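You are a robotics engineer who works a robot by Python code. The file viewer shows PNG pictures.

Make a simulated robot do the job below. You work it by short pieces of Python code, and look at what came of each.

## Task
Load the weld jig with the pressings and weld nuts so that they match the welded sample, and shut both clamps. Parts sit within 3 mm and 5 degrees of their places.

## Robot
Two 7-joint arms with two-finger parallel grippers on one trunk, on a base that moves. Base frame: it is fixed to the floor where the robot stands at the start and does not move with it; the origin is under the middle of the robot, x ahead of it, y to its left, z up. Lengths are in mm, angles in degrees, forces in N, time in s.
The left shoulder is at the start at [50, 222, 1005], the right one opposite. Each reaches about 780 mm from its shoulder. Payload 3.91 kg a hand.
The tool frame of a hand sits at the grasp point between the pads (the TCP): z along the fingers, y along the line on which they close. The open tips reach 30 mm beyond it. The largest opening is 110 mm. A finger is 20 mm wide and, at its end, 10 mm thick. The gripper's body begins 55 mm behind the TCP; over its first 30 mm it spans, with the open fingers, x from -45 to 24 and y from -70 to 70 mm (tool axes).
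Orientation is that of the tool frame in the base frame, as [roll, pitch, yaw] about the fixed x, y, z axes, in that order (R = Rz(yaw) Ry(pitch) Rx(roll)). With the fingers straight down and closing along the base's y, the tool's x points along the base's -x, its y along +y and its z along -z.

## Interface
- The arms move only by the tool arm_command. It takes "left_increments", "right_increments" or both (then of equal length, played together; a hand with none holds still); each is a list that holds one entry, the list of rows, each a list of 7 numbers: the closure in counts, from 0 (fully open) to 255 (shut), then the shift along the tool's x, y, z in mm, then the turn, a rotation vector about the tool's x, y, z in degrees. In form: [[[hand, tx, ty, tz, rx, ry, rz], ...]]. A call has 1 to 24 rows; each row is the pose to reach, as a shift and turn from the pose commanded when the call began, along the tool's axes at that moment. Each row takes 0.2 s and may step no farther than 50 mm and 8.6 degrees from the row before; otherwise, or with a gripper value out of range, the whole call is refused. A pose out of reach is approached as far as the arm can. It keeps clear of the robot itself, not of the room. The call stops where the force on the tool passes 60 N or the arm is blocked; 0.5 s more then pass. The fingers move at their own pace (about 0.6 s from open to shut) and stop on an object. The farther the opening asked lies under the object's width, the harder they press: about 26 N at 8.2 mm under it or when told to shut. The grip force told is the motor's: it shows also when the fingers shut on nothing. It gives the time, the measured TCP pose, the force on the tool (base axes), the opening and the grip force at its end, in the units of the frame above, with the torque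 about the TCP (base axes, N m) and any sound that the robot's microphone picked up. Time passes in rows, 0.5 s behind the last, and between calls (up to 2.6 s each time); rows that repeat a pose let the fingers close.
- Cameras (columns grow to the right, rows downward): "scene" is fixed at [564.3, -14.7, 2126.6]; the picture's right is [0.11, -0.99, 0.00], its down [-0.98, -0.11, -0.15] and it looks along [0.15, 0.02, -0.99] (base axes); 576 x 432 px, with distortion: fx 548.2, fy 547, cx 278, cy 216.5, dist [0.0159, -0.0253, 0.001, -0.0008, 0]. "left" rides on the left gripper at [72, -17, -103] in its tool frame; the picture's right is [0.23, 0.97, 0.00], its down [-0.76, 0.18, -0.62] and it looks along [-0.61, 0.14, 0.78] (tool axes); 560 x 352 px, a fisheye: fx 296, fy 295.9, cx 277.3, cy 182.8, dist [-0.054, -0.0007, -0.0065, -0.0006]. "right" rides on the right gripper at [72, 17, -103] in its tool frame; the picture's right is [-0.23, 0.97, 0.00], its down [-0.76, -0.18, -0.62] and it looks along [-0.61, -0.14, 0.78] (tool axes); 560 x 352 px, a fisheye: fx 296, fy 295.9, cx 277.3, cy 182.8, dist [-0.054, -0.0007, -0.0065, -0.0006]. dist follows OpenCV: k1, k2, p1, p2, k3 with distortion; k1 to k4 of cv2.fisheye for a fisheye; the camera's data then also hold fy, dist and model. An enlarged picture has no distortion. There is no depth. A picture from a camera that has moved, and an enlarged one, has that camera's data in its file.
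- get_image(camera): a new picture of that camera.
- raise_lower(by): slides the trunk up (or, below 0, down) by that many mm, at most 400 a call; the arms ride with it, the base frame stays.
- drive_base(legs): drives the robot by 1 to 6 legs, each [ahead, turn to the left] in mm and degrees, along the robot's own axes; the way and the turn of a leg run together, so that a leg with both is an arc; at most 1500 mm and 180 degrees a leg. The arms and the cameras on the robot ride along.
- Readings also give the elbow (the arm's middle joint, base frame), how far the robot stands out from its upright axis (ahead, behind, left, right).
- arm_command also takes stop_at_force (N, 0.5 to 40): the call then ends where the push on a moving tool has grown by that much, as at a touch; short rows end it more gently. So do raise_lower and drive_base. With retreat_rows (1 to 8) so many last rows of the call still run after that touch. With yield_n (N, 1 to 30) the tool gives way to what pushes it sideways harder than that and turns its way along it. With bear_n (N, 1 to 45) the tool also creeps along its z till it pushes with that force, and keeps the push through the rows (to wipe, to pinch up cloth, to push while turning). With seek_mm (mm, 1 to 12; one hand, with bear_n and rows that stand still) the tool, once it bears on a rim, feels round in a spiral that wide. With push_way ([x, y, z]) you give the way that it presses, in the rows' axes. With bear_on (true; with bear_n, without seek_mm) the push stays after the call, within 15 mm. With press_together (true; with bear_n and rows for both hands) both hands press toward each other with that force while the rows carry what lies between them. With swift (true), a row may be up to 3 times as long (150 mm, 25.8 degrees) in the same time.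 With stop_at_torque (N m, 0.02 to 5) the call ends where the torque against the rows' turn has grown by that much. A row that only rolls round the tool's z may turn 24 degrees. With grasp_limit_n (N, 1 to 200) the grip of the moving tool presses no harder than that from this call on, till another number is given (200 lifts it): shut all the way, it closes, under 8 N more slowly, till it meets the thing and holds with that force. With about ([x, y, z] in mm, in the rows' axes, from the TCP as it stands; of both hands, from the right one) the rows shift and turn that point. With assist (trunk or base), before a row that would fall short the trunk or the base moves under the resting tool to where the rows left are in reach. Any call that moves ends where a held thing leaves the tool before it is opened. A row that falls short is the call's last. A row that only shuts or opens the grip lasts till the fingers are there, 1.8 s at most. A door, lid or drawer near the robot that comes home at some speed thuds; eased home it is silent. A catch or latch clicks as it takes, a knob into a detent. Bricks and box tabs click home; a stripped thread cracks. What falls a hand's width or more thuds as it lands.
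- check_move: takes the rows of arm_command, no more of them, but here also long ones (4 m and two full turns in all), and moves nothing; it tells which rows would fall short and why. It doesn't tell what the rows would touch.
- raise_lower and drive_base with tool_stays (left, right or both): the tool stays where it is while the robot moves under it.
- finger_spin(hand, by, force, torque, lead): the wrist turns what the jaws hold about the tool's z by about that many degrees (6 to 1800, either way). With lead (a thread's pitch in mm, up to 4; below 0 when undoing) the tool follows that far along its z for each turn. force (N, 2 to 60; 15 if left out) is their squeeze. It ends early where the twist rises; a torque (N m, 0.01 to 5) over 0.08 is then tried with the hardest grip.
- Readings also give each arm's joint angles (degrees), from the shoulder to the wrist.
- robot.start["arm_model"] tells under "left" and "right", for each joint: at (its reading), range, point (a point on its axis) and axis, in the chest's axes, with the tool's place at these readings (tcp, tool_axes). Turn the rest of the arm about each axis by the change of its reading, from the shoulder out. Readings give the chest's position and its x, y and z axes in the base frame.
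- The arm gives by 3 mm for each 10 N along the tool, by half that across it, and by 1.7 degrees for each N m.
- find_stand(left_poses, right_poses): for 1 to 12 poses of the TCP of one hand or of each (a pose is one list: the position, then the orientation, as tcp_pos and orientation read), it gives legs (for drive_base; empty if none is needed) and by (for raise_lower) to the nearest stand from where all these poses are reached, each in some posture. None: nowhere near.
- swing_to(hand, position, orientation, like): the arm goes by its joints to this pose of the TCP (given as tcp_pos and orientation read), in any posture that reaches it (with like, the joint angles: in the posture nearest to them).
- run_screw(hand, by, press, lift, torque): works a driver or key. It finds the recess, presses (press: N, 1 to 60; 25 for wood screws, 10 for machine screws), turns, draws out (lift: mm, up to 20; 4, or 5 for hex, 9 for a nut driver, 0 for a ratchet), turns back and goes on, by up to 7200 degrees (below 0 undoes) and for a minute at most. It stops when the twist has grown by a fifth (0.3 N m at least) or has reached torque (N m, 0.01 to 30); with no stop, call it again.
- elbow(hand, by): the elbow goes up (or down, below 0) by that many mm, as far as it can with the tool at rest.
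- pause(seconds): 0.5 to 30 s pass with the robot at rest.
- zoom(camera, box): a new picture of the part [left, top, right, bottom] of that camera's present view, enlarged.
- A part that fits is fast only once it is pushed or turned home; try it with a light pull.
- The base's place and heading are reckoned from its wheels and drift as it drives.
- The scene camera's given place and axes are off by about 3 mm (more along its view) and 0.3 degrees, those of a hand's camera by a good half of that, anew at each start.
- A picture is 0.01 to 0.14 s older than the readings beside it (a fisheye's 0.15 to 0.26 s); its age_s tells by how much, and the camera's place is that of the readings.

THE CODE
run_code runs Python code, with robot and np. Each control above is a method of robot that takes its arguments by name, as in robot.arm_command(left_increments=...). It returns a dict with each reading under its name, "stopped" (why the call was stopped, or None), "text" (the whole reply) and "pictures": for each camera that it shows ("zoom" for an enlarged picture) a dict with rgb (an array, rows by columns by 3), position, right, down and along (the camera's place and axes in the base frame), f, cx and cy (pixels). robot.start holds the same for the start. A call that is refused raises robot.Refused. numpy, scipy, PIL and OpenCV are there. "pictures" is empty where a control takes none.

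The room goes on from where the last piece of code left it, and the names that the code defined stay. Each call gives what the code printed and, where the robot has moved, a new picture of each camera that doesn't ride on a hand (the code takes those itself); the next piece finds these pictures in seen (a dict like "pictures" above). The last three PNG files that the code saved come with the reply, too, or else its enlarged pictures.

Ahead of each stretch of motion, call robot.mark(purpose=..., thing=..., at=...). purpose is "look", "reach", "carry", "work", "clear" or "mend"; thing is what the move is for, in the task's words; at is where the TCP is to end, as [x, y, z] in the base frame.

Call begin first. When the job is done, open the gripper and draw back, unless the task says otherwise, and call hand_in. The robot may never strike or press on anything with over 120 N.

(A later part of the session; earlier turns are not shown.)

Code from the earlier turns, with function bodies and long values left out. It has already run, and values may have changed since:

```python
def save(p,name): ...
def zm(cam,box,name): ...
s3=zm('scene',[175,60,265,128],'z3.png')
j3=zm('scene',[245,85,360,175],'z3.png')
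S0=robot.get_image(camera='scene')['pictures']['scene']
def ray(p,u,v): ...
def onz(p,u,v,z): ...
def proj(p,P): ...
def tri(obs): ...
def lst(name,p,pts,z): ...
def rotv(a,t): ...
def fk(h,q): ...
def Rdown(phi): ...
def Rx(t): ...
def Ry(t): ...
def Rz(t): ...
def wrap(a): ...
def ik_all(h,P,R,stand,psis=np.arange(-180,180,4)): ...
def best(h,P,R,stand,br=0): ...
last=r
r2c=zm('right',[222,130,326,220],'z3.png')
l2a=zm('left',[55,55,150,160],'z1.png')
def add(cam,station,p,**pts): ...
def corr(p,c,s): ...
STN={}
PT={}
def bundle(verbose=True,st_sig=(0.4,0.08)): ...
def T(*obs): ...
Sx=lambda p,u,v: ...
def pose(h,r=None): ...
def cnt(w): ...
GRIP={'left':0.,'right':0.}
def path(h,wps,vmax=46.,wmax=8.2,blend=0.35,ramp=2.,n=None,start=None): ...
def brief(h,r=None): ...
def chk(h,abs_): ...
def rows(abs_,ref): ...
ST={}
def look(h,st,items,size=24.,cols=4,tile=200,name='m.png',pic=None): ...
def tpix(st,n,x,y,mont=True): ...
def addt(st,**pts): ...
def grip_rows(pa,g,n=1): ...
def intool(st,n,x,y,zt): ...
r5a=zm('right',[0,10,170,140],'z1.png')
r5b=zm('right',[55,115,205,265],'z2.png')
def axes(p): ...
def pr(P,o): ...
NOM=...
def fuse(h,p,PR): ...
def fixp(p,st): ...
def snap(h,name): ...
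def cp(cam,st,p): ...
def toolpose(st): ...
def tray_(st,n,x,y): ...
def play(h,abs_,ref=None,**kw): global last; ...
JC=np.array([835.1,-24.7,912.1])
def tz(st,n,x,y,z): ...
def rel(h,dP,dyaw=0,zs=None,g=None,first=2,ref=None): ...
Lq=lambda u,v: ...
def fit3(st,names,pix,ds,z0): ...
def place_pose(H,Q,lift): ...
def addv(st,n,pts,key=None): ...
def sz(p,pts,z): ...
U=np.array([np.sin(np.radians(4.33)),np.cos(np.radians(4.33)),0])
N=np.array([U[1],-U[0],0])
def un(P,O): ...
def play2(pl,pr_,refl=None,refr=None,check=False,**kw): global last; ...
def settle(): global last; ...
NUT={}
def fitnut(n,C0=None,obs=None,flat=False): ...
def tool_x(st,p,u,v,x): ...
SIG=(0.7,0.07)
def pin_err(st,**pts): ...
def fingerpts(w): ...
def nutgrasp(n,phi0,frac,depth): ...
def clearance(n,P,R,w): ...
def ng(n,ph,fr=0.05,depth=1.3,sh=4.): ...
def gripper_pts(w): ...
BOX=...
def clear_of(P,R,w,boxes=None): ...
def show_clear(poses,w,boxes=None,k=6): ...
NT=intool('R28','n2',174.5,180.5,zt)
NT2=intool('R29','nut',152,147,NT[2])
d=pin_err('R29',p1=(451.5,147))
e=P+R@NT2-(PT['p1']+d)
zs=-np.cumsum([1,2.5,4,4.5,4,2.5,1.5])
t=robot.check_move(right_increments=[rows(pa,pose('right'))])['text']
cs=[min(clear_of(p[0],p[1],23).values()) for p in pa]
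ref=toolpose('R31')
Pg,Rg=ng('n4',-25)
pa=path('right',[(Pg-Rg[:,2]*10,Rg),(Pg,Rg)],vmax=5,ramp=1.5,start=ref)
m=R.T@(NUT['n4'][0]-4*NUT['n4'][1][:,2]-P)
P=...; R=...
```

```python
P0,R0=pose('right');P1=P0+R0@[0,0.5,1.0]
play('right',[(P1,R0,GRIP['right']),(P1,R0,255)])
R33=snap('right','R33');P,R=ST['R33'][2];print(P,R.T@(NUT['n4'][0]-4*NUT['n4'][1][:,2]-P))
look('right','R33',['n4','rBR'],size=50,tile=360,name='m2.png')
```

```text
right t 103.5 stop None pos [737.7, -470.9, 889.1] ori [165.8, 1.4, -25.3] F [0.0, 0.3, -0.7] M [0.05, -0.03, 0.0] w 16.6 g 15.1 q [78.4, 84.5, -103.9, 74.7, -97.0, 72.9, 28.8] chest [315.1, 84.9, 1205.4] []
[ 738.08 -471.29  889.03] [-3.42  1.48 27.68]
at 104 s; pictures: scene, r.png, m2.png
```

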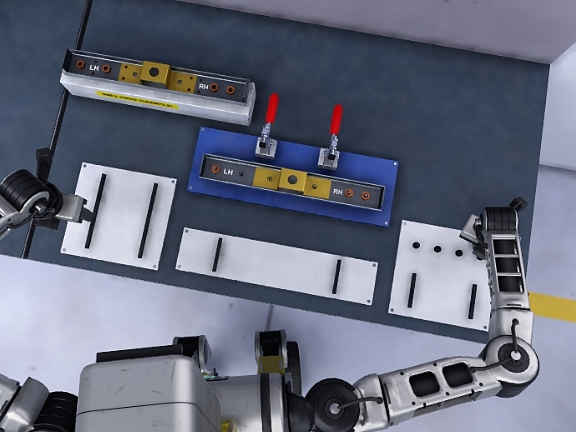

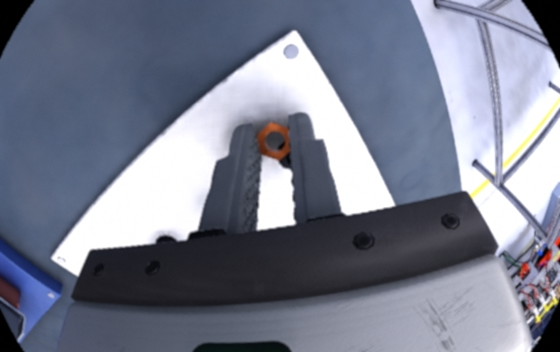

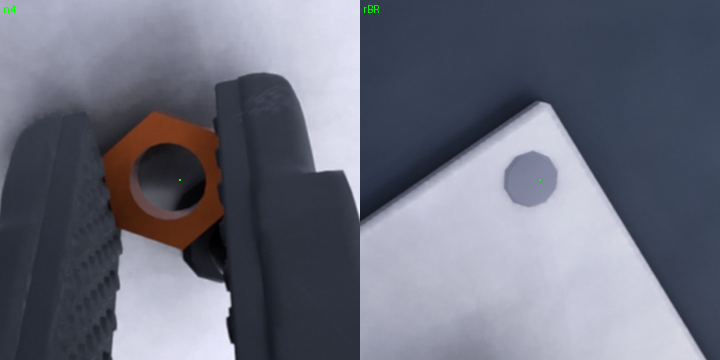

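```python
at=R.T@NUT['n4'][1][:,2];beta=np.degrees(np.arctan2(at[0],-at[2]));zt=(R.T@(NUT['n4'][0]-P))[2]
NT=intool('R33','n4',167.5,181,zt);print(at,beta,NT)
Rt=Rdown(-4.33)@Ry(beta);Pt=PT['p2']+[0,0,13]-Rt@NT
robot.mark(purpose='carry',thing='weld nut 4',at=[836,93.5,928])
ref=ST['R33'][2]
pa=path('right',[(ref[0]+[6,4,75],ref[1]),(Pt+[-55,-12,35],Rt),(Pt+[-3,0,20],Rt),(Pt,Rt)],start=ref,blend=.5,vmax=42,ramp=2.5)
show_clear(pa,17)
t=robot.check_move(right_increments=[rows(pa,ref)])['text'];print(len(pa),t)
cs=[min(clear_of(p[0],p[1],17).values()) for p in pa];print(np.round(cs))
if 'every row' in t and min(cs)>10:
    play('right',pa,ref);settle()
    R34=snap('right','R34');P,R=ST['R34'][2];print(P,Pt)
    look('right','R34',[('nut',P+R@NT),'p2','p1','p3'],size=50,tile=300,cols=2,name='m1.png')
```

```text
[ 0.44 -0.   -0.9 ] 25.879535207931497 [-1.57 -0.15 24.08]
[('finger-flB', 20.0), ('finger-floor', 20.6), ('finger-flF', 22.2), ('finger-hat', 26.8), ('finger-RHf', 28.4), ('cam-clampL', 37.8)]
19 every row is in reach
[158. 162. 160. 133. 106.  88.  61.  28.  29.  37.  39.  36.  27.  28.  32.  46.  30.  25.  20.]
right t 107.7 stop None pos [835.6, 94.0, 946.4] ori [179.6, -26.1, -4.1] F [1.3, -0.7, -0.2] M [0.01, 0.02, 0.0] w 16.4 g 15.0 q [82.6, 23.8, -97.2, 95.1, -124.1, 80.2, 91.0] chest [315.0, 84.9, 1205.4] []
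[835.88  93.61 946.31] [834.94  93.59 947.95]
at 108 s; pictures: scene, r.png, m1.png
```

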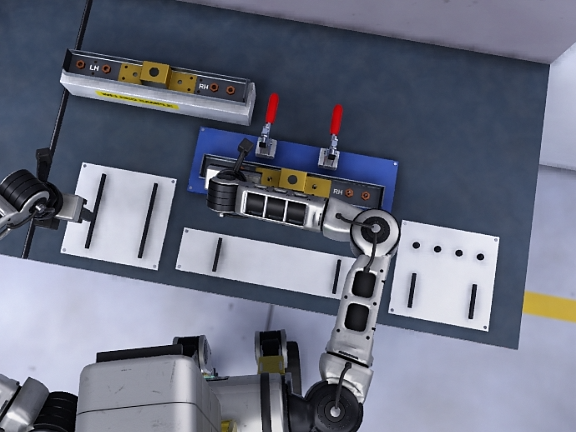

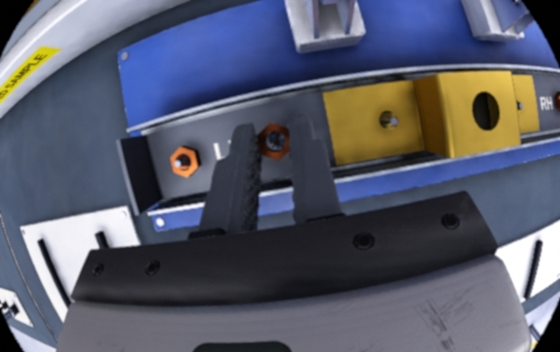

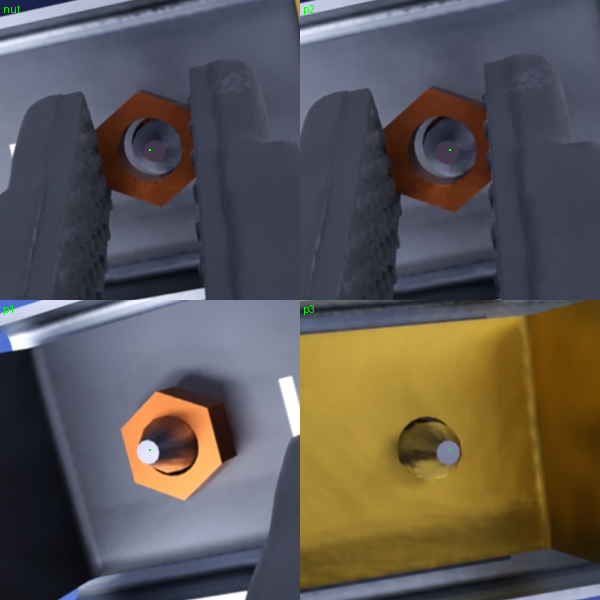

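```python
NT2=intool('R34','nut',152.5,148.5,NT[2])
d=pin_err('R34',p2=(447.5,153),p1=(148,452),p3=(448,453));e=P+R@NT2-(PT['p2']+d);print(NT2,d,e)
addt('R34',p2=(447.5,153),p1=(148,452),p3=(448,453))
zs=-np.cumsum([1,2.5,4,4.5,4,2,1.3]);print(zs)
play('right',rel('right',-e,-0.2,zs),stop_at_force=6)
R35=snap('right','R35');P,R=ST['R35'][2];print(P,P+R@NT2)
look('right','R35',[('nut',P+R@NT),'p1'],size=50,tile=300,cols=2,name='m1.png')
bundle(False,st_sig=SIG)
R5x=lambda p,u,v:('right','R5',p,u,v);R2x=lambda p,u,v:('right','R2',p,u,v);L2x=lambda p,u,v:('left','L2',p,u,v)
def J(r): return np.r_[un(r[0],JC)[0],r[0][2]].round(1),r[1]
print('L pivot -u',J(T(Sx(j3,142,281),R2x(r2c,418,261),R5x(r5b,325,261))))
print('R pivots',J(T(Sx(j3,393,326),R2x(r2c,148,257),L2x(l2a,365,370))),J(T(Sx(j3,454,336),R2x(r2c,82,256))))
print('L end',J(T(Sx(j3,153,40),R2x(r2c,431,460),R5x(r5b,80,334))))
print('L start',J(T(Sx(j3,128,184),R2x(r2c,437,338),R5x(r5b,243,303))))
print('R end',J(T(Sx(j3,462,95),R2x(r2c,127,456))))
print('R start',J(T(Sx(j3,438,238),R2x(r2c,124,334),L2x(l2a,340,413))))
print('padR',J(T(Sx(j3,428,349),R2x(r2c,93,310),L2x(l2a,281,374),R5x(r5a,253,478))),'padL',J(T(Sx(j3,95,289),R2x(r2c,472,315))))
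print('armtopR',J(T(Sx(j3,439,280),R2x(r2c,96,382),L2x(l2a,272,414),R5x(r5a,184,497))))
print('widths',un(sz(j3,[(128,64),(173,71),(113,150),(158,157),(437,122),(482,125)],938),JC))
print('wall',un(sz(S0,[(300,22),(548,63)],851),JC))
```

```text
[-1.5   0.38 24.08] [-0.44  0.42  0.  ] [ 1.38 -1.04 11.39]
[ -1.   -3.5  -7.5 -12.  -16.  -18.  -19.3]
right t 110.0 stop None pos [833.7, 94.1, 925.3] ori [179.6, -25.8, -4.2] F [0.8, 0.5, -1.1] M [0.01, 0.01, 0.04] w 16.4 g 15.6 q [80.6, 23.2, -98.3, 93.9, -126.1, 78.6, 91.7] chest [315.1, 84.9, 1205.4] []
[834.32  94.51 926.5 ] [843.42  93.31 904.19]
rms 0.4332372829081728 [('p3', 'R2', np.float64(1.5)), ('p1', 'R2', np.float64(1.2)), ('p3', 'R17', np.float64(1.0)), ('jFL', 'S', np.float64(1.0)), ('p5', 'R13', np.float64(1.0))]
{'scene': array([ 4.2 , -3.24, -1.35,  0.2 ,  0.17,  0.33]), 'left': array([ 0.11,  0.75,  1.45, -0.2 ,  0.25,  0.02]), 'right': array([ 0.86, -0.18, -0.36, -0.12,  0.16, -0.  ])}
L pivot -u (array([ 59.7,  74.4, 932.6]), [0.76, 0.22, 0.7])
R pivots (array([-59.6,  75.2, 931.3]), [0.18, 0.3, 0.21]) (array([-88.5,  75.9, 930.5]), [0.07, 0.07])
L end (array([ 74. , 192.9, 933.6]), [1.98, 0.67, 1.93])
L start (array([ 73.3, 120.3, 930.4]), [1.18, 1.7, 0.58])
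R end (array([-72.9, 189.2, 938.5]), [0.33, 0.33])
R start (array([-73. , 120.8, 931. ]), [0.5, 1.34, 0.88])
padR (array([ -73.8,   46.2, 1007.4]), [0.27, 0.55, 0.38, 0.41]) padL (array([  74.5,   47.1, 1004.8]), [0.03, 0.03])
armtopR (array([ -73.7,   75. , 1015.3]), [1.04, 0.61, 0.85, 0.64])
widths [[ 84.54 176.05]
 [ 63.08 176.5 ]
 [ 83.76 133.35]
 [ 62.41 133.81]
 [-63.28 174.3 ]
 [-84.29 176.68]]
wall [[  52.85  417.82]
 [-566.71  422.16]]
at 110 s; pictures: scene, r.png, m1.png
```

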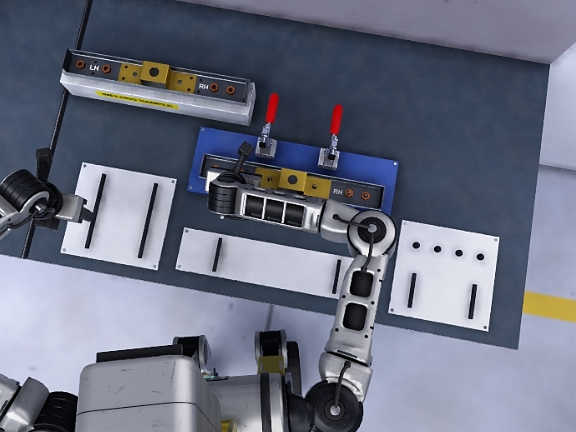

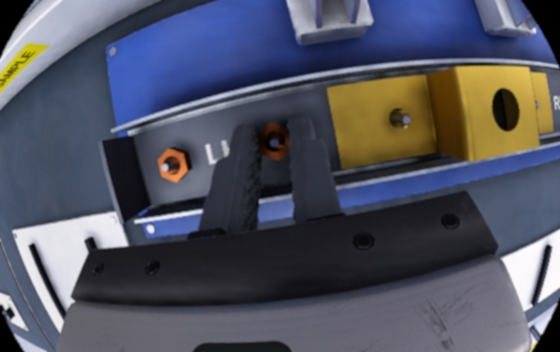

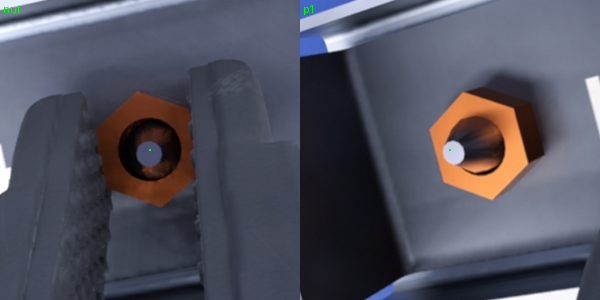

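```python
Zv=np.array([0,0,1.])
def hinge(u): return np.r_[JC[:2],0]+U*u+N*75.2+Zv*931.5
def swingR(th): return rotv(-U,th)   # lifts +N toward +z
print(swingR(90)@N)
def clamp_pose(u,th,al,ga,r,back=0.):
    a=np.radians(al);z=U*np.cos(a)-Zv*np.sin(a);R0=np.stack([N,np.cross(z,N),z],1)@Ry(ga)
    S=swingR(th);R=S@R0;return hinge(u)+S@(N*r)-R[:,2]*back,R
def gripper_pts(w):
    G={'finger':np.r_[fingerpts(w),[[x,s*(w/2+y),z] for s in (1,-1) for x in (-10,0,10) for y in (0,14.5) for z in range(-55,0,8)]]}
    G['body']=np.array([[x,y,z] for x in np.linspace(-45,24,10) for y in np.linspace(-70,70,21) for z in (-55,-70,-85,-100,-115)])
    G['wrist']=np.array([[45*np.cos(a),45*np.sin(a),z] for a in np.linspace(0,6.28,24) for z in range(-230,-84,15)])
    t,A=NOM['right'];G['cam']=np.array([t+A@[a,b,c] for a in np.linspace(-17,17,5) for b in np.linspace(-17,17,5) for c in (-30,-15,3)])
    return G
BASE={k:BOX[k] for k in ('hat','flF','flB','LHf','RHf')};BASE['table']=([-600,-280,800],[600,420,866]);BASE['sample']=([125,130,850],[590,225,975])
BL=dict(BASE,clampR=([-83,40,995],[-65,95,1020]),armR=([-90,55,880],[-58,95,1020]),handleR=([-85,75,920],[-63,195,945]))
BR=dict(BASE,handleL=([63,63,930],[85,87,1050]),armL=([64,-10,898],[84,80,955]))
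stand=(315.1,84.9,10,1205.4)
for u,B in ((74,BL),(-74,BR)):
  for al in (50,60,70,80):
    for ga,r in ((5,80),(8,85),(12,90),(15,95)):
        ps=[clamp_pose(u,th,al,ga,r) for th in range(0,91,15)]
        bs=[best('right',P,R,stand) for P,R in ps]
        cs=[clear_of(P,R,22,B) for P,R in ps];m={n:min(c[n] for c in cs) for n in cs[0]};n=min(m,key=m.get)
        print(u,al,ga,r,[round(b[0]) for b in bs],n,round(m[n]),None if bs[0][1] is None else np.round(bs[0][1]),np.round(bs[-1][1]))
```

```text
[ 0. -0.  1.]
74 50 5 80 [6, 38, 55, 44, 26, 28, 48] body-armR 4 [ 85.  -2. 137.  21.  89.  69. -13.] [ 37.  43. -58.  96. 116.  21. 118.]
74 50 8 85 [12, 40, 56, 38, 25, 31, 49] body-armR 4 [ 86.  -4. 133.  27.  96.  67. -17.] [ 24.  33. -36.  95. 112.   8. 107.]
74 50 12 90 [19, 43, 58, 32, 25, 36, 46] body-armR 4 [  60.    5.    3.   34. -143.   76.   10.] [  17.   23.  -23.   94.  -38.    3. -114.]
74 50 15 95 [22, 44, 57, 28, 26, 41, 43] body-armR 4 [  58.    6.   -1.   37. -140.   73.   12.] [  16.   20.  -20.   93.  -30.    7. -125.]
74 60 5 80 [5, 40, 58, 26, 5, 11, 36] body-armR 14 [ 87.  -3. 141.  20.  74.  67.  -6.] [ 39.  41. -63.  99. 128.  36. 105.]
74 60 8 85 [12, 41, 54, 20, 3, 15, 43] body-armR 15 [ 88.  -7. 133.  27.  84.  65. -10.] [ 33.  38. -54.  98. 121.  31. 104.]
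74 60 12 90 [19, 44, 47, 13, 4, 21, 48] body-armR 15 [  62.    6.  -10.   34. -143.   76.   16.] [ 20.  27. -34.  96. 110.  18. 100.]
74 60 15 95 [22, 46, 39, 9, 6, 26, 49] wrist-hat 15 [  61.    7.  -14.   37. -140.   73.   19.] [ 21.  26. -35.  95.  98.  19. 112.]
74 70 5 80 [-99, 39, 49, 20, -9, 4, 34] finger-sample 22 None [ 27.  30. -47.  99. 130.  39.  85.]
74 70 8 85 [6, 41, 46, 14, -14, 9, 40] body-hat 22 [ 88.  -7. 140.  21.  63.  63.   1.] [ 22.  25. -39.  99. 124.  34.  84.]
74 70 12 90 [15, 44, 40, 7, -11, 16, 47] wrist-hat 19 [  66.    5.  -20.   30. -146.   76.   21.] [ 22.  25. -40.  97. 114.  33.  93.]
74 70 15 95 [19, 45, 35, 1, -6, 21, 48] wrist-hat 17 [  65.    6.  -23.   34. -144.   74.   23.] [ 25.  27. -43.  96. 108.  36. 101.]
74 80 5 80 [-99, 36, 45, 24, 3, 12, 39] body-sample 19 None [ 22.  18. -38.  98. 125.  44.  76.]
74 80 8 85 [-99, 38, 42, 20, 3, 16, 43] body-sample 18 None [ 23.  20. -41.  97. 121.  46.  82.]
74 80 12 90 [6, 41, 38, 14, 4, 22, 47] body-sample 15 [ 89. -10. 140.  21.  50.  60.   8.] [ 28.  24. -49.  95. 116.  50.  92.]
74 80 15 95 [11, 42, 34, 10, 5, 27, 49] body-sample 12 [ 71. -12.  38.  26. 148.  75.  10.] [ 33.  27. -56.  94. 115.  56.  98.]
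-74 50 5 80 [10, 39, 56, 60, 52, 47, 46] body-RHf 30 [ 86.  11. 134.  25.  92.  79. -26.] [  5.  25.   6.  98. -82.  30. -69.]
-74 50 8 85 [16, 41, 58, 60, 52, 48, 47] wrist-RHf 29 [ 86.   9. 130.  31.  97.  78. -29.] [  5.  25.   6.  97. -74.  28. -76.]
-74 50 12 90 [22, 44, 59, 59, 52, 48, 49] wrist-RHf 24 [ 86.   5. 123.  37. 108.  77. -33.] [  5.  27.   3.  95. -58.  25. -89.]
-74 50 15 95 [25, 46, 60, 59, 52, 49, 50] wrist-RHf 20 [ 86.   3. 119.  40. 114.  76. -34.] [  6.  27.   2.  94. -49.  26. -98.]
-74 60 5 80 [17, 45, 62, 52, 33, 35, 41] body-hat 29 [ 89.   6. 129.  32.  87.  76. -26.] [   3.   21.    6.  103. -104.   20.  -52.]
-74 60 8 85 [21, 46, 63, 46, 32, 38, 42] finger-table 29 [ 89.   3. 126.  36.  93.  74. -28.] [  3.  20.   5. 102. -94.  18. -62.]
-74 60 12 90 [27, 49, 64, 40, 31, 42, 44] finger-table 29 [  56.   21.   -5.   42. -135.   85.    6.] [  3.  23.   2. 100. -70.  13. -83.]
-74 60 15 95 [29, 50, 63, 36, 32, 43, 45] finger-table 29 [  55.   22.   -8.   44. -132.   81.    8.] [  3.  23.   2.  99. -54.  14. -99.]
-74 70 5 80 [20, 48, 58, 31, 12, 17, 38] body-hat 26 [ 90.   1. 125.  35.  82.  73. -22.] [ 11.  50. -30. 106. 125.  27. 103.]
-74 70 8 85 [24, 49, 56, 26, 10, 20, 39] body-hat 26 [  61.   21.  -16.   39. -138.   87.   10.] [  5.  38. -16. 105. 123.  16.  93.]
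-74 70 12 90 [29, 52, 50, 20, 10, 25, 40] body-hat 26 [  58.   23.  -18.   44. -135.   84.   13.] [  2.  26.  -5. 104. 121.   5.  85.]
-74 70 15 95 [32, 53, 45, 16, 11, 29, 42] body-hat 25 [  57.   24.  -22.   47. -132.   80.   15.] [   2.   19.   -0.  102.  -32.    2. -128.]
-74 80 5 80 [21, 49, 49, 22, -5, 5, 34] body-hat 25 [  65.   20.  -26.   36. -140.   90.   13.] [ 16.  49. -38. 108. 130.  43.  97.]
-74 80 8 85 [24, 51, 45, 16, -8, 9, 37] body-hat 25 [  64.   22.  -29.   39. -137.   87.   15.] [  5.  32. -16. 107. 126.  27.  82.]
-74 80 12 90 [30, 53, 40, 9, -8, 16, 39] body-hat 23 [  62.   24.  -32.   45. -134.   84.   18.] [  3.  19.  -5. 105. 121.  15.  76.]
-74 80 15 95 [32, 54, 35, 4, -5, 21, 40] body-hat 23 [  62.   27.  -40.   47. -129.   79.   22.] [  3.  19.  -6. 104. 105.  14.  91.]
at 110 s; pictures: none, as the robot has not moved
```

```python
def JP(u,n,z): return np.r_[JC[:2],0]+U*u+N*n+Zv*z
BALL=dict(BL,clampL=([65,40,995],[83,95,1020]),armL=([65,62,880],[83,88,1020]),cheekL=([58,55,880],[90,95,945]))
ref=ST['R35'][2];P,R=ref
def seq(al,ga,r):
    Pg,Rg=clamp_pose(74,0,al,ga,r);s=[(P+[0,0,50],R),(JP(45,45,1055),Rg),(JP(35,140,1040),Rg),(Pg-Rg[:,2]*50,Rg),(Pg,Rg)]
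    s+=[clamp_pose(74,th,al,ga,r) for th in range(13,92,13)]
    Pe,Re=s[-1];s+=[(Pe-Re[:,2]*60+[0,0,20],Re)]
    Pg,Rg=clamp_pose(-74,0,al,ga,r);s+=[(JP(-90,70,1090),clamp_pose(-74,40,al,ga,r)[1]),(JP(-113,140,1040),Rg),(Pg,Rg)]
    s+=[clamp_pose(-74,th,al,ga,r) for th in range(13,92,13)]
    return [(a,b,150) for a,b in s]
for o in [(55,12,90),(60,12,90),(60,10,85),(65,12,88),(70,14,90)]:
    s=seq(*o);print(o,len(s),robot.check_move(right_increments=[rows(s,ref)])['text'])
```

```text
(55, 12, 90) 23 every row is in reach
(60, 12, 90) 23 every row is in reach
(60, 10, 85) 23 every row is in reach
(65, 12, 88) 23 right hand would fall short: row 9, 10, 11, 12, 13, 14 (row 9: joint 5 at its end (1 is at the shoulder); short by 4.0 mm and 3.0 degrees; another posture of the arm reaches the last pose; with assist the robot looks for a place from which the rows are in reach)
(70, 14, 90) 23 right hand would fall short: row 9, 10, 11, 12, 13, 14 (row 9: joint 5 at its end (1 is at the shoulder); short by 9.0 mm and 6.0 degrees; another posture of the arm reaches the last pose; with assist the robot looks for a place from which the rows are in reach)
at 110 s; pictures: scene
```

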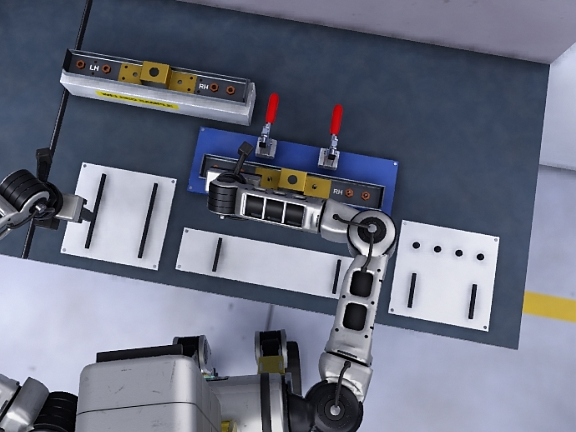

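```python
CO=(60,10,86)
robot.mark(purpose='clear',thing='weld nut 4',at=[828,94,975])
GRIP['right']=cnt(24)
play('right',[(P,R,cnt(24))]+path('right',[(P+[-2,0,45],R)],start=ref,vmax=30),ref,grasp_limit_n=200)
Pg,Rg=clamp_pose(74,0,*CO)
robot.mark(purpose='reach',thing='left clamp handle',at=[float(x) for x in Pg])
pa=path('right',[(JP(55,25,1062),Rg,cnt(44)),(JP(35,130,1055),Rg),(Pg-Rg[:,2]*90,Rg),(Pg-Rg[:,2]*50,Rg)],blend=.5,vmax=40)
t=robot.check_move(right_increments=[rows(pa,pose('right'))])['text'];print(len(pa),t)
cs=[min(clear_of(p[0],p[1],44,BALL).values()) for p in pa];print(np.round(cs));show_clear(pa,44,BALL)
if 'every row' in t and min(cs)>8:
    play('right',pa);settle()
    R36=snap('right','R36');P,R=ST['R36'][2];print(P)
    look('scene','S',['p1','p2','p3','p6'],size=40,tile=240,name='m2.png')
    r36=zm('right',[170,0,400,240],'z1.png')
```

```text
right t 111.6 stop None pos [832.0, 95.3, 970.8] ori [179.7, -26.0, -4.7] F [-0.3, 0.4, -0.3] M [-0.02, 0.0, -0.03] w 24.2 g 0.1 q [84.5, 24.3, -95.1, 96.9, -122.0, 83.3, 90.9] chest [315.0, 84.9, 1205.4] []
11 every row is in reach
[39. 33. 19.  9. 12. 21. 21. 28.  5.  4.  1.]
[('body-armR', 1.4), ('body-clampR', 6.8), ('finger-clampL', 9.4), ('body-clampL', 15.0), ('body-armL', 18.0), ('finger-armL', 19.7)]
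at 112 s; pictures: scene
```

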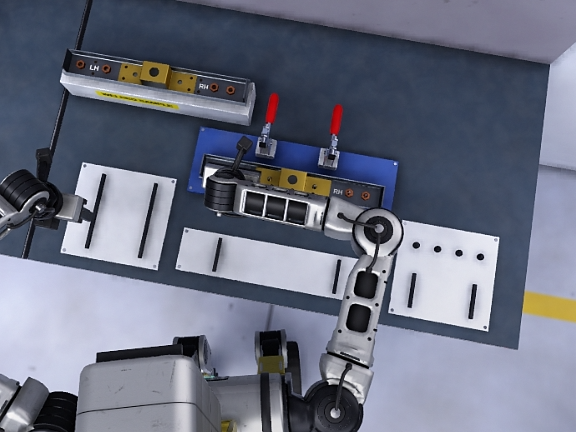

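```python
pa=path('right',[(JP(75,10,1078),Rg,cnt(58)),(JP(58,135,1072),Rg),(Pg-13*U+50*Zv,Rg)],blend=.5,vmax=40)
t=robot.check_move(right_increments=[rows(pa,pose('right'))])['text'];print(len(pa),t)
cs=[min(clear_of(p[0],p[1],58,BALL).values()) for p in pa];print(np.round(cs));show_clear(pa,58,BALL)
show_clear([(Pg+k*(-13*U+50*Zv),Rg) for k in (0,.3,.6,1)],58,BALL)
if 'every row' in t and min(cs)>12:
    play('right',pa);settle()
    R36=snap('right','R36');P,R=ST['R36'][2];print(P)
    look('scene','S',['p1','p2','p3','p6'],size=40,tile=240,name='m2.png')
    look('right','R36',[('h',hinge(74)+N*86)],size=110,tile=550,name='m1.png')
```

```text
11 every row is in reach
[39. 34. 23. 18. 10. 15. 16. 38. 31. 18. 15.]
[('finger-clampL', 9.7), ('body-armR', 14.7), ('finger-armL', 15.5), ('finger-sample', 16.2), ('body-clampL', 19.5), ('body-clampR', 21.2)]
[('finger-sample', 3.2), ('body-clampL', 7.1), ('body-armR', 11.0), ('body-armL', 14.1), ('body-clampR', 18.0), ('wrist-clampL', 18.4)]
at 112 s; pictures: scene
```

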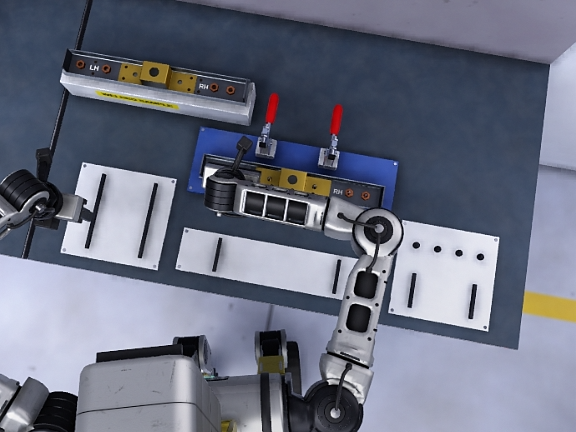

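```python
print('pedestal end',un(sz(s3,[(508,146),(468,366)],930),JC),'spindle rear',un(sz(j3,[(114,187),(444,246)],1006.5),JC))
def openbox(u,s): return {'clamp'+s:([u-9,40,996],[u+9,95,1018]),'arm'+s:([u-8,66,900],[u+8,84,1018]),'cheek'+s:([u-18,50,870],[u+18,95,945])}
BL=dict(BASE,**openbox(-74,'R'),handleR=([-85,75,920],[-63,195,945]));BALL=dict(BL,**openbox(74,'L'))
CO=(60,10,92,8)
Pg,Rg=clamp_pose(74,0,*CO);pre=Pg-14*U+42*Zv
pa=path('right',[(JP(80,0,1085),Rg,cnt(46)),(JP(52,135,1082),Rg),(pre,Rg)],blend=.5,vmax=40)
cs=[min(clear_of(p[0],p[1],46,BALL).values()) for p in pa];print(np.round(cs));show_clear(pa,46,BALL)
show_clear([(Pg+k*(pre-Pg),Rg) for k in (0,.3,.6,1)],40,BALL)
sw=[clamp_pose(74,th,*CO) for th in np.linspace(0,92,12)];show_clear(sw,22,BL)
t=robot.check_move(right_increments=[rows(pa+[(a,b,150) for a,b in sw],pose('right'))])['text'];print(len(pa),t)
robot.mark(purpose='reach',thing='left clamp handle',at=[float(x) for x in Pg])
if 'every row' in t and min(cs)>12:
    play('right',pa);settle()
    R36=snap('right','R36');P,R=ST['R36'][2];print(P)
    look('scene','S',['p1','p2','p3','p6'],size=40,tile=240,name='m2.png')
    look('right','R36',[('h',hinge(74)+N*92)],size=110,tile=550,name='m1.png')
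```

```text
pedestal end [[125.31 209.27]
 [123.97 125.76]] spindle rear [[ 74.59  93.72]
 [-72.85  93.48]]
[39. 37. 28. 25. 18. 23. 26. 28. 46. 33. 22. 19.]
[('finger-clampL', 18.5), ('body-clampR', 18.6), ('body-clampL', 24.9), ('finger-sample', 26.3), ('body-armR', 26.4), ('finger-armL', 26.6)]
[('body-clampL', 12.5), ('finger-sample', 14.9), ('body-clampR', 14.9), ('body-armR', 22.7), ('body-armL', 23.3), ('wrist-clampL', 26.5)]
[('body-clampR', 18.6), ('body-armR', 20.1), ('wrist-hat', 20.2), ('body-hat', 20.5), ('finger-sample', 22.7), ('body-cheekR', 34.9)]
12 every row is in reach
right t 114.4 stop None pos [1006.1, 20.5, 981.1] ori [-149.3, -8.4, -9.2] F [-0.4, 0.1, 0.8] M [-0.01, 0.0, -0.01] w 46.5 g 0.0 q [78.6, 21.5, -73.5, 36.0, -82.7, 66.3, 24.8] chest [315.0, 84.8, 1205.5] []
[1006.77   20.38  981.51]
at 115 s; pictures: scene, r.png, m2.png, m1.png
```

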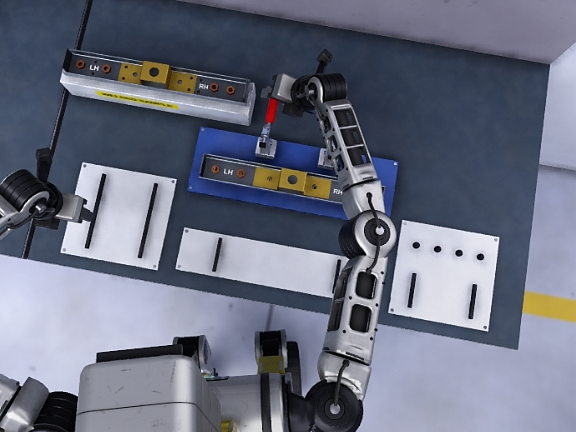

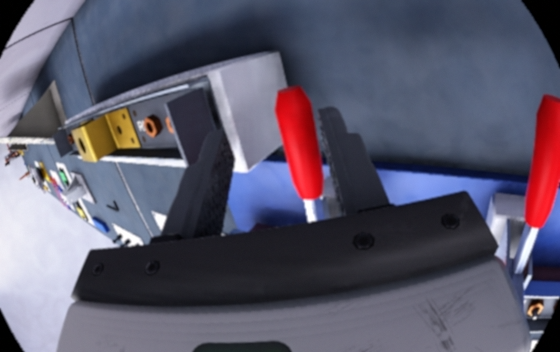

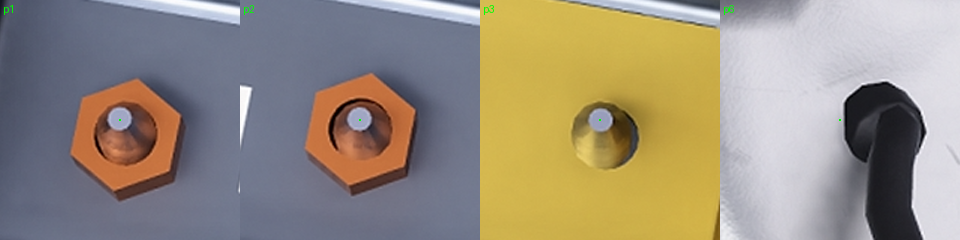

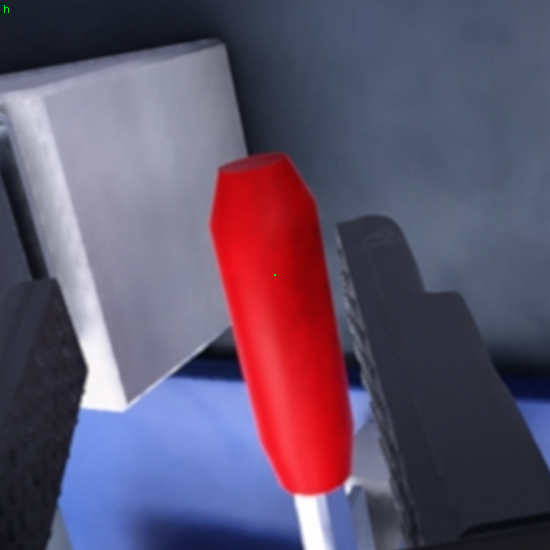

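```python
ref=ST['R36'][2]
pa=path('right',[(Pg-Rg[:,2]*22,Rg,cnt(42)),(Pg,Rg,cnt(36))],vmax=18,ramp=1.5,start=ref)
play('right',grip_rows(pa,255,1),ref)
R37=snap('right','R37');ref=ST['R37'][2];print(ref[0],Pg)
def arc(u,ref,ths):
    Hh=hinge(u);return [(Hh+swingR(t)@(ref[0]-Hh),swingR(t)@ref[1],255) for t in ths]
if 15<last['right_gripper_width']<25:
    robot.mark(purpose='work',thing='left clamp',at=[float(x) for x in clamp_pose(74,90,*CO)[0]])
    pa=arc(74,ref,np.r_[1.5,np.arange(5,76,5),78])
    print(robot.check_move(right_increments=[rows(pa+arc(74,ref,[85,92]),ref)])['text'])
    play('right',pa,ref,stop_at_force=25);print(last['right_elbow'])
    R38=snap('right','R38');print(ST['R38'][2][0],pa[-1][0])
    zm('scene',[225,90,345,210],'z1.png')
```

```text
right t 116.6 stop None pos [1004.1, 32.1, 938.3] ori [-149.7, -8.6, -9.1] F [0.8, 2.3, 1.1] M [0.07, -0.05, -0.03] w 20.9 g 26.1 q [75.0, 18.3, -73.9, 32.0, -83.0, 62.4, 22.2] chest [315.0, 85.2, 1205.5] []
[1004.11   32.08  938.75] [1005.73   32.64  938.32]
every row is in reach
right t 122.1 stop None pos [926.3, 38.0, 1018.9] ori [-97.6, -84.0, -57.2] F [-0.6, 3.4, -5.0] M [0.08, 0.12, 0.07] w 21.0 g 26.4 q [14.2, 6.3, -9.4, 100.6, -161.8, 24.5, -2.4] chest [315.5, 85.2, 1205.7] []
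[498.9, -138.4, 922.8]
[ 926.8    37.38 1017.85] [ 926.71   37.95 1020.1 ]
at 122 s; pictures: scene, r.png, z1.png
```

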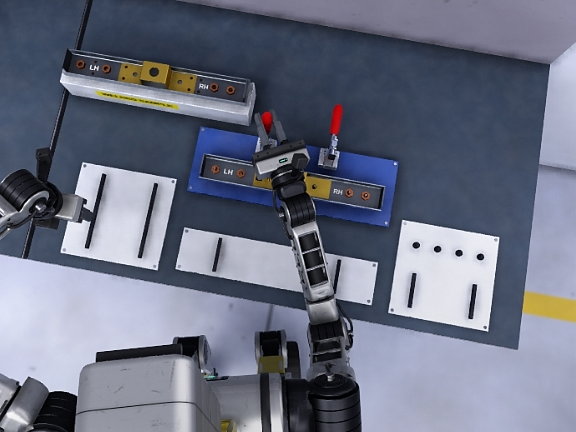

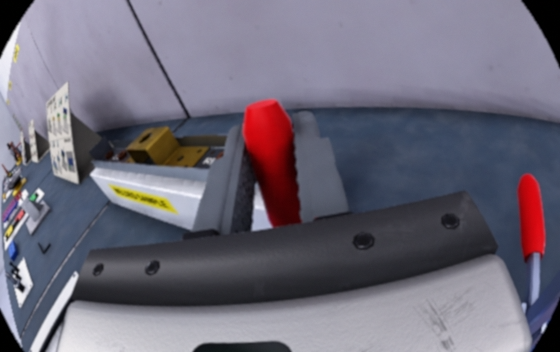

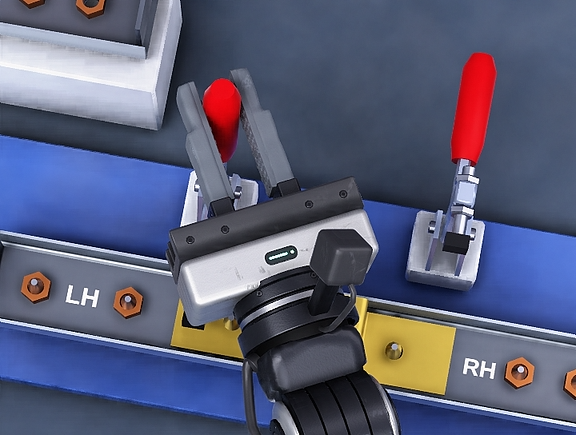

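```python
ref78=pa[-1][:2]
pb=arc(74,ref,[81,84,86.5,88.5,90,91.5,93])
print(robot.check_move(right_increments=[rows(pb,ref78)])['text'])
play('right',pb,ref78,stop_at_force=25);print(last['text'])
R39=snap('right','R39');P,R=ST['R39'][2];print(P,pb[-1][0])
def lever(u,P,R):
    v=P+R[:,2]*8-hinge(u);return np.degrees(np.arctan2(v[2],v@N)),np.hypot(v[2],v@N)
print(lever(74,*ref),lever(74,P,R))
zm('scene',[225,90,345,210],'z1.png');
```

```text
every row is in reach
right t 124.0 stop None pos [906.6, 40.1, 1018.0] ori [3.9, -77.7, -158.2] F [6.2, 2.8, -4.0] M [0.35, 0.34, 0.15] w 20.9 g 25.5 q [9.9, 9.4, -13.2, 98.3, -153.3, 3.5, -15.5] chest [316.1, 84.3, 1206.1] ['heard: click']
time: 124.0
left_tcp_pos: [698.7, 418.8, 1040.2]
left_orientation: [-179.8, 0.1, -4.3]
left_force: [0.7, -0.4, -0.6]
left_torque: [0.0, -0.01, 0.02]
left_gripper_width: 60.9
left_grasp_force: 0.0
left_joint angles: [121.0, 52.0, -125.7, 105.3, -74.4, 75.9, 31.1]
left_elbow: [458.0, 564.0, 1298.4]
right_tcp_pos: [906.6, 40.1, 1018.0]
right_orientation: [3.9, -77.7, -158.2]
right_force: [6.2, 2.8, -4.0]
right_torque: [0.35, 0.34, 0.15]
right_gripper_width: 20.9
right_grasp_force: 25.5
right_joint angles: [9.9, 9.4, -13.2, 98.3, -153.3, 3.5, -15.5]
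right_elbow: [480.1, -157.6, 918.7]
right joints allow a turn about the tool's z of: [90.0, -160.0]
trunk travel left (down, up): [-448.0, 35.0]
robot x, y, heading: [317.8, 83.9, 9.8]
stands out: [609.0, 293.0, 520.0, 323.0]
chest position: [316.1, 84.3, 1206.1]
chest axes: [[0.9848, 0.1734, -0.0011], [-0.1734, 0.9848, -0.0001], [0.0011, 0.0003, 1.0]]
heard: click
[ 906.41   39.47 1018.27] [ 903.46   39.71 1020.04]
(np.float64(0.2667884149200365), np.float64(90.4078347527645)) (np.float64(91.41133772478652), np.float64(88.50112277148224))
at 124 s; pictures: scene, r.png, z1.png
```

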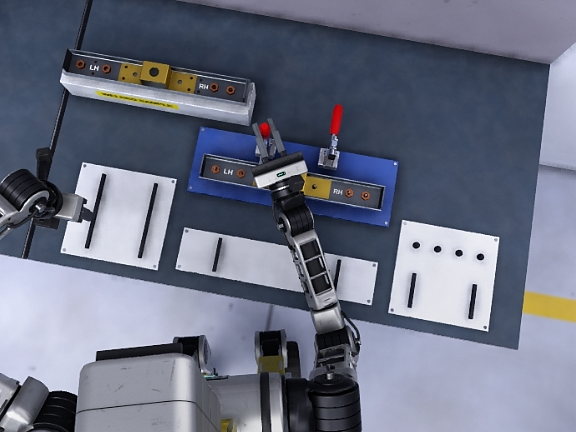

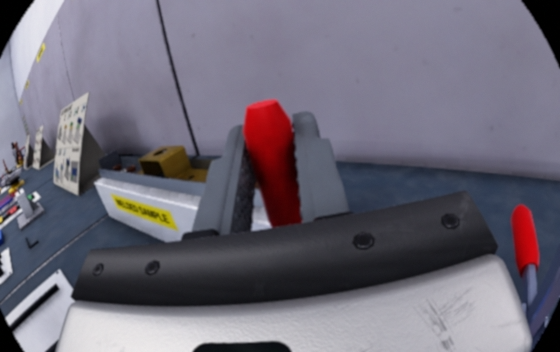

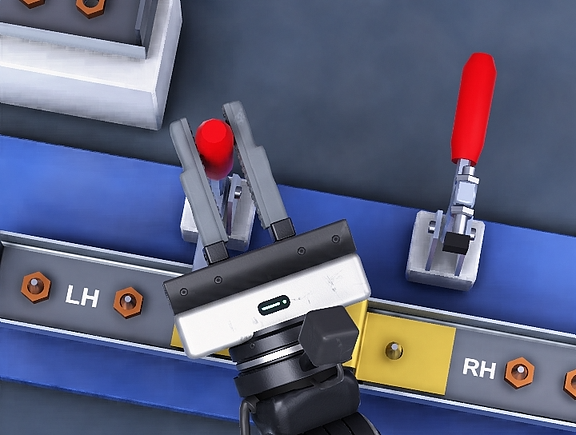

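```python
BR=dict(BASE,handleL=([63,62,930],[85,87,1049]),armL=([64,-10,898],[84,80,952]));BR2=dict(BR,**openbox(-74,'R'))
ref=ST['R39'][2];P,R=ref
Pg,Rg=clamp_pose(-74,0,*CO);pre=Pg-Rg[:,2]*45
g0=GRIP['right'];GRIP['right']=cnt(42)
P1=P+[0,-3,62]
p1=[(P,R,cnt(42))]+path('right',[(P1,R)],start=ref,vmax=30)
p2=path('right',[(JP(-30,75,1090),clamp_pose(-74,45,*CO)[1]),(JP(-105,140,1070),Rg),(pre,Rg)],start=(P1,R),blend=.5,vmax=40)
sw=[clamp_pose(-74,th,*CO)+(150,) for th in np.linspace(0,93,10)]
cs=[min(clear_of(p[0],p[1],42,BR2).values()) for p in p2];print(np.round(cs));show_clear(p2,42,BR2);show_clear(sw,22,BR)
print(len(p1),len(p2))
t=robot.check_move(right_increments=[rows(p1[-1:]+p2[::-1][::2][::-1]+sw,ref)])['text'];print(t)
GRIP['right']=g0
if 'every row' in t and min(cs)>12:
    robot.mark(purpose='clear',thing='left clamp',at=[float(x) for x in P1])
    play('right',p1,ref)
    robot.mark(purpose='reach',thing='right clamp handle',at=[float(x) for x in Pg])
    p2=path('right',[(JP(-30,75,1090),clamp_pose(-74,45,*CO)[1]),(JP(-105,140,1070),Rg),(pre,Rg)],blend=.5,vmax=40)
    play('right',p2);settle()
    R40=snap('right','R40');P,R=ST['R40'][2];print(P,pre)
    look('right','R40',[('h',hinge(-74)+N*92)],size=110,tile=440,name='m1.png')
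    zm('scene',[195,105,315,205],'z1.png')
```

```text
[22. 21. 17. 18. 23. 30. 41. 38. 33. 33. 35. 40. 46. 46. 28. 21.]
[('body-clampR', 16.8), ('finger-handleL', 22.2), ('body-armR', 26.3), ('finger-clampR', 32.5), ('finger-armR', 40.2), ('body-handleL', 41.9)]
[('body-RHf', 27.6), ('body-hat', 31.4), ('finger-table', 36.0), ('wrist-flF', 38.9), ('body-flF', 41.3), ('wrist-RHf', 44.0)]
6 16
every row is in reach
right t 127.2 stop None pos [901.9, 37.2, 1081.7] ori [8.1, -77.5, -162.9] F [0.5, 0.4, -0.2] M [-0.02, -0.04, 0.0] w 41.7 g 0.1 q [11.8, 1.1, -5.4, 107.3, -148.2, 18.7, -27.8] chest [315.1, 84.9, 1206.6] []
right t 130.8 stop None pos [986.4, -136.9, 976.4] ori [-149.7, -9.0, -9.1] F [0.0, -0.9, -0.2] M [-0.02, 0.0, 0.0] w 41.7 g 0.1 q [58.8, 25.2, -7.3, 45.3, -131.0, 92.1, 7.9] chest [315.0, 84.9, 1206.8] []
[ 986.88 -137.32  976.58] [ 985.09 -136.44  976.7 ]
at 131 s; pictures: scene, r.png, m1.png, z1.png
```

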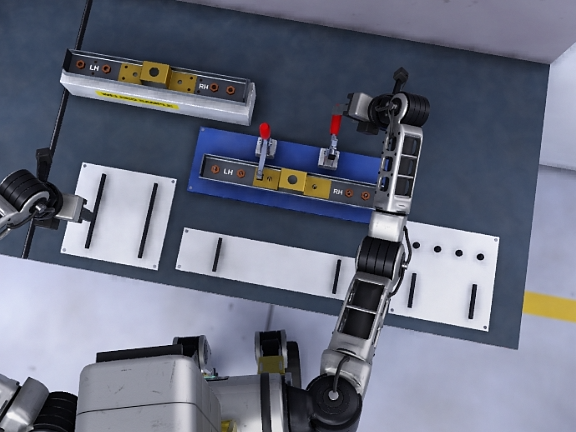

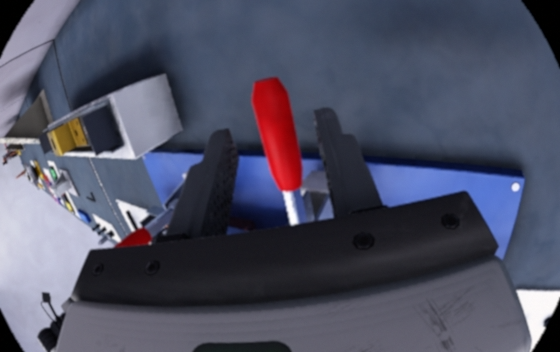

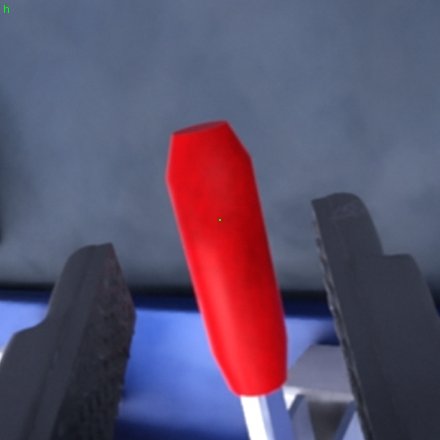

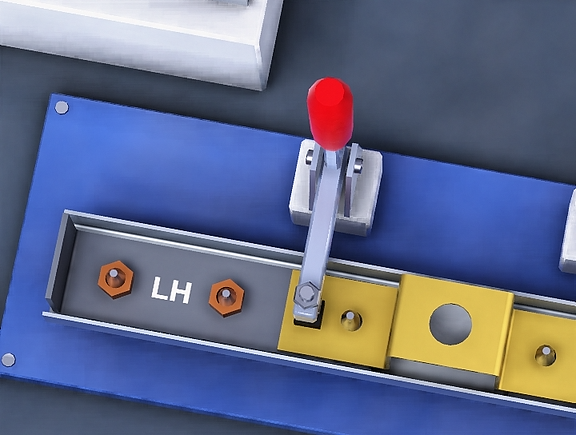

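```python
ref=ST['R40'][2]
pa=path('right',[(Pg,Rg,cnt(36))],vmax=18,ramp=1.5,start=ref)
play('right',grip_rows(pa,255,1),ref)
R41=snap('right','R41');ref=ST['R41'][2];print(ref[0],Pg)
if 15<last['right_gripper_width']<25:
    robot.mark(purpose='work',thing='right clamp',at=[float(x) for x in clamp_pose(-74,90,*CO)[0]])
    pa=arc(-74,ref,np.r_[1.5,np.arange(5,81,5),84,87,89.5,91.5,93])
    t=robot.check_move(right_increments=[rows(pa,ref)])['text'];print(len(pa),t)
    if 'every row' in t:
        play('right',pa,ref,stop_at_force=25);print(last['right_elbow'])
        R42=snap('right','R42');P,R=ST['R42'][2];print(lever(-74,*ref),lever(-74,P,R))
        zm('scene',[275,100,395,220],'z1.png')
```

```text
right t 133.0 stop None pos [994.3, -114.5, 937.3] ori [-149.7, -8.5, -9.5] F [-0.5, -2.0, 0.9] M [-0.02, 0.01, 0.01] w 20.7 g 26.6 q [59.3, 21.9, -9.1, 37.8, -131.7, 85.2, 5.9] chest [315.2, 84.6, 1206.7] []
[ 995.34 -114.94  937.79] [ 994.55 -114.94  938.32]
22 every row is in reach
right t 139.8 stop None pos [895.9, -107.5, 1021.7] ori [1.4, -77.9, -155.7] F [10.4, -1.9, -8.5] M [0.22, 0.22, 0.04] w 21.2 g 26.2 q [6.3, 49.3, -22.7, 102.1, -104.0, -17.0, -29.4] chest [317.5, 84.4, 1205.3] ['heard: click']
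[482.2, -333.7, 1008.8]
(np.float64(-0.3303160395013915), np.float64(92.77854555921792)) (np.float64(90.52024593037696), np.float64(92.12870912561445))
at 140 s; pictures: scene, r.png, z1.png
```

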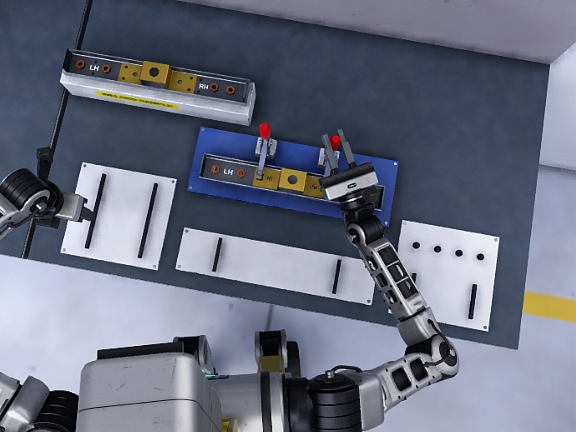

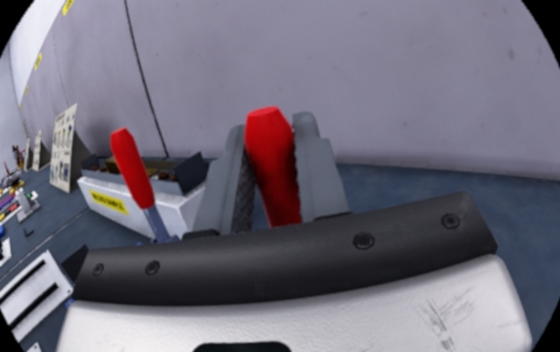

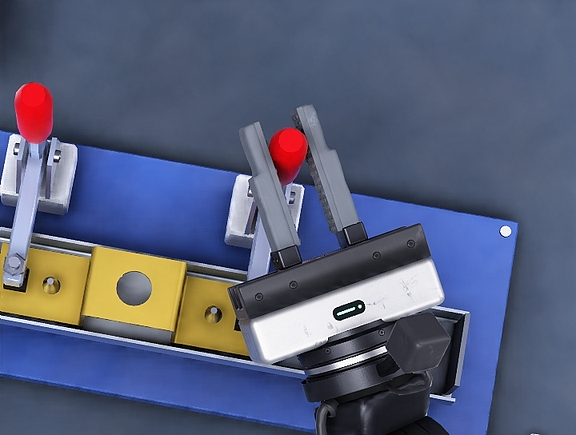

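```python
ref=ST['R42'][2];P,R=ref
GRIP['right']=cnt(50)
Pe=np.array([755,-255,1090.])
pa=[(P,R,cnt(50))]+path('right',[(P-R[:,2]*50+[0,0,50],R,cnt(60)),(Pe,R,0)],start=ref,vmax=38,blend=.5)
t=robot.check_move(right_increments=[rows(pa,ref)])['text'];print(len(pa),t);show_clear(pa,60,BR)
if 'every row' in t:
    robot.mark(purpose='clear',thing='right clamp',at=[float(x) for x in Pe])
    play('right',pa,ref)
    e1=zm('scene',[190,105,400,235],'z1.png')
    look('scene','S',['p1','p2','p3','p4','p5','p6',('hL',hinge(74)+Zv*116),('hR',hinge(-74)+Zv*116),('padL',JP(74,0,904)),('padR',JP(-74,0,904)),('endL',JP(200,0,905)),('endR',JP(-200,0,905))],size=60,tile=240,name='m1.png')
    e2=zm('scene',[50,30,410,240],'z2.png')
```

```text
9 every row is in reach
[('body-RHf', 27.7), ('body-hat', 33.2), ('wrist-flF', 39.4), ('body-flF', 42.8), ('wrist-RHf', 43.6), ('body-flB', 45.3)]
right t 143.1 stop None pos [748.3, -253.1, 1090.0] ori [5.2, -77.7, -159.3] F [0.1, 0.1, 0.1] M [0.0, 0.01, 0.0] w 109.7 g 0.1 q [-66.8, 55.6, 43.7, 122.9, -134.9, -28.0, 17.6] chest [316.1, 85.6, 1205.1] []
at 143 s; pictures: scene, z1.png, m1.png, z2.png
```

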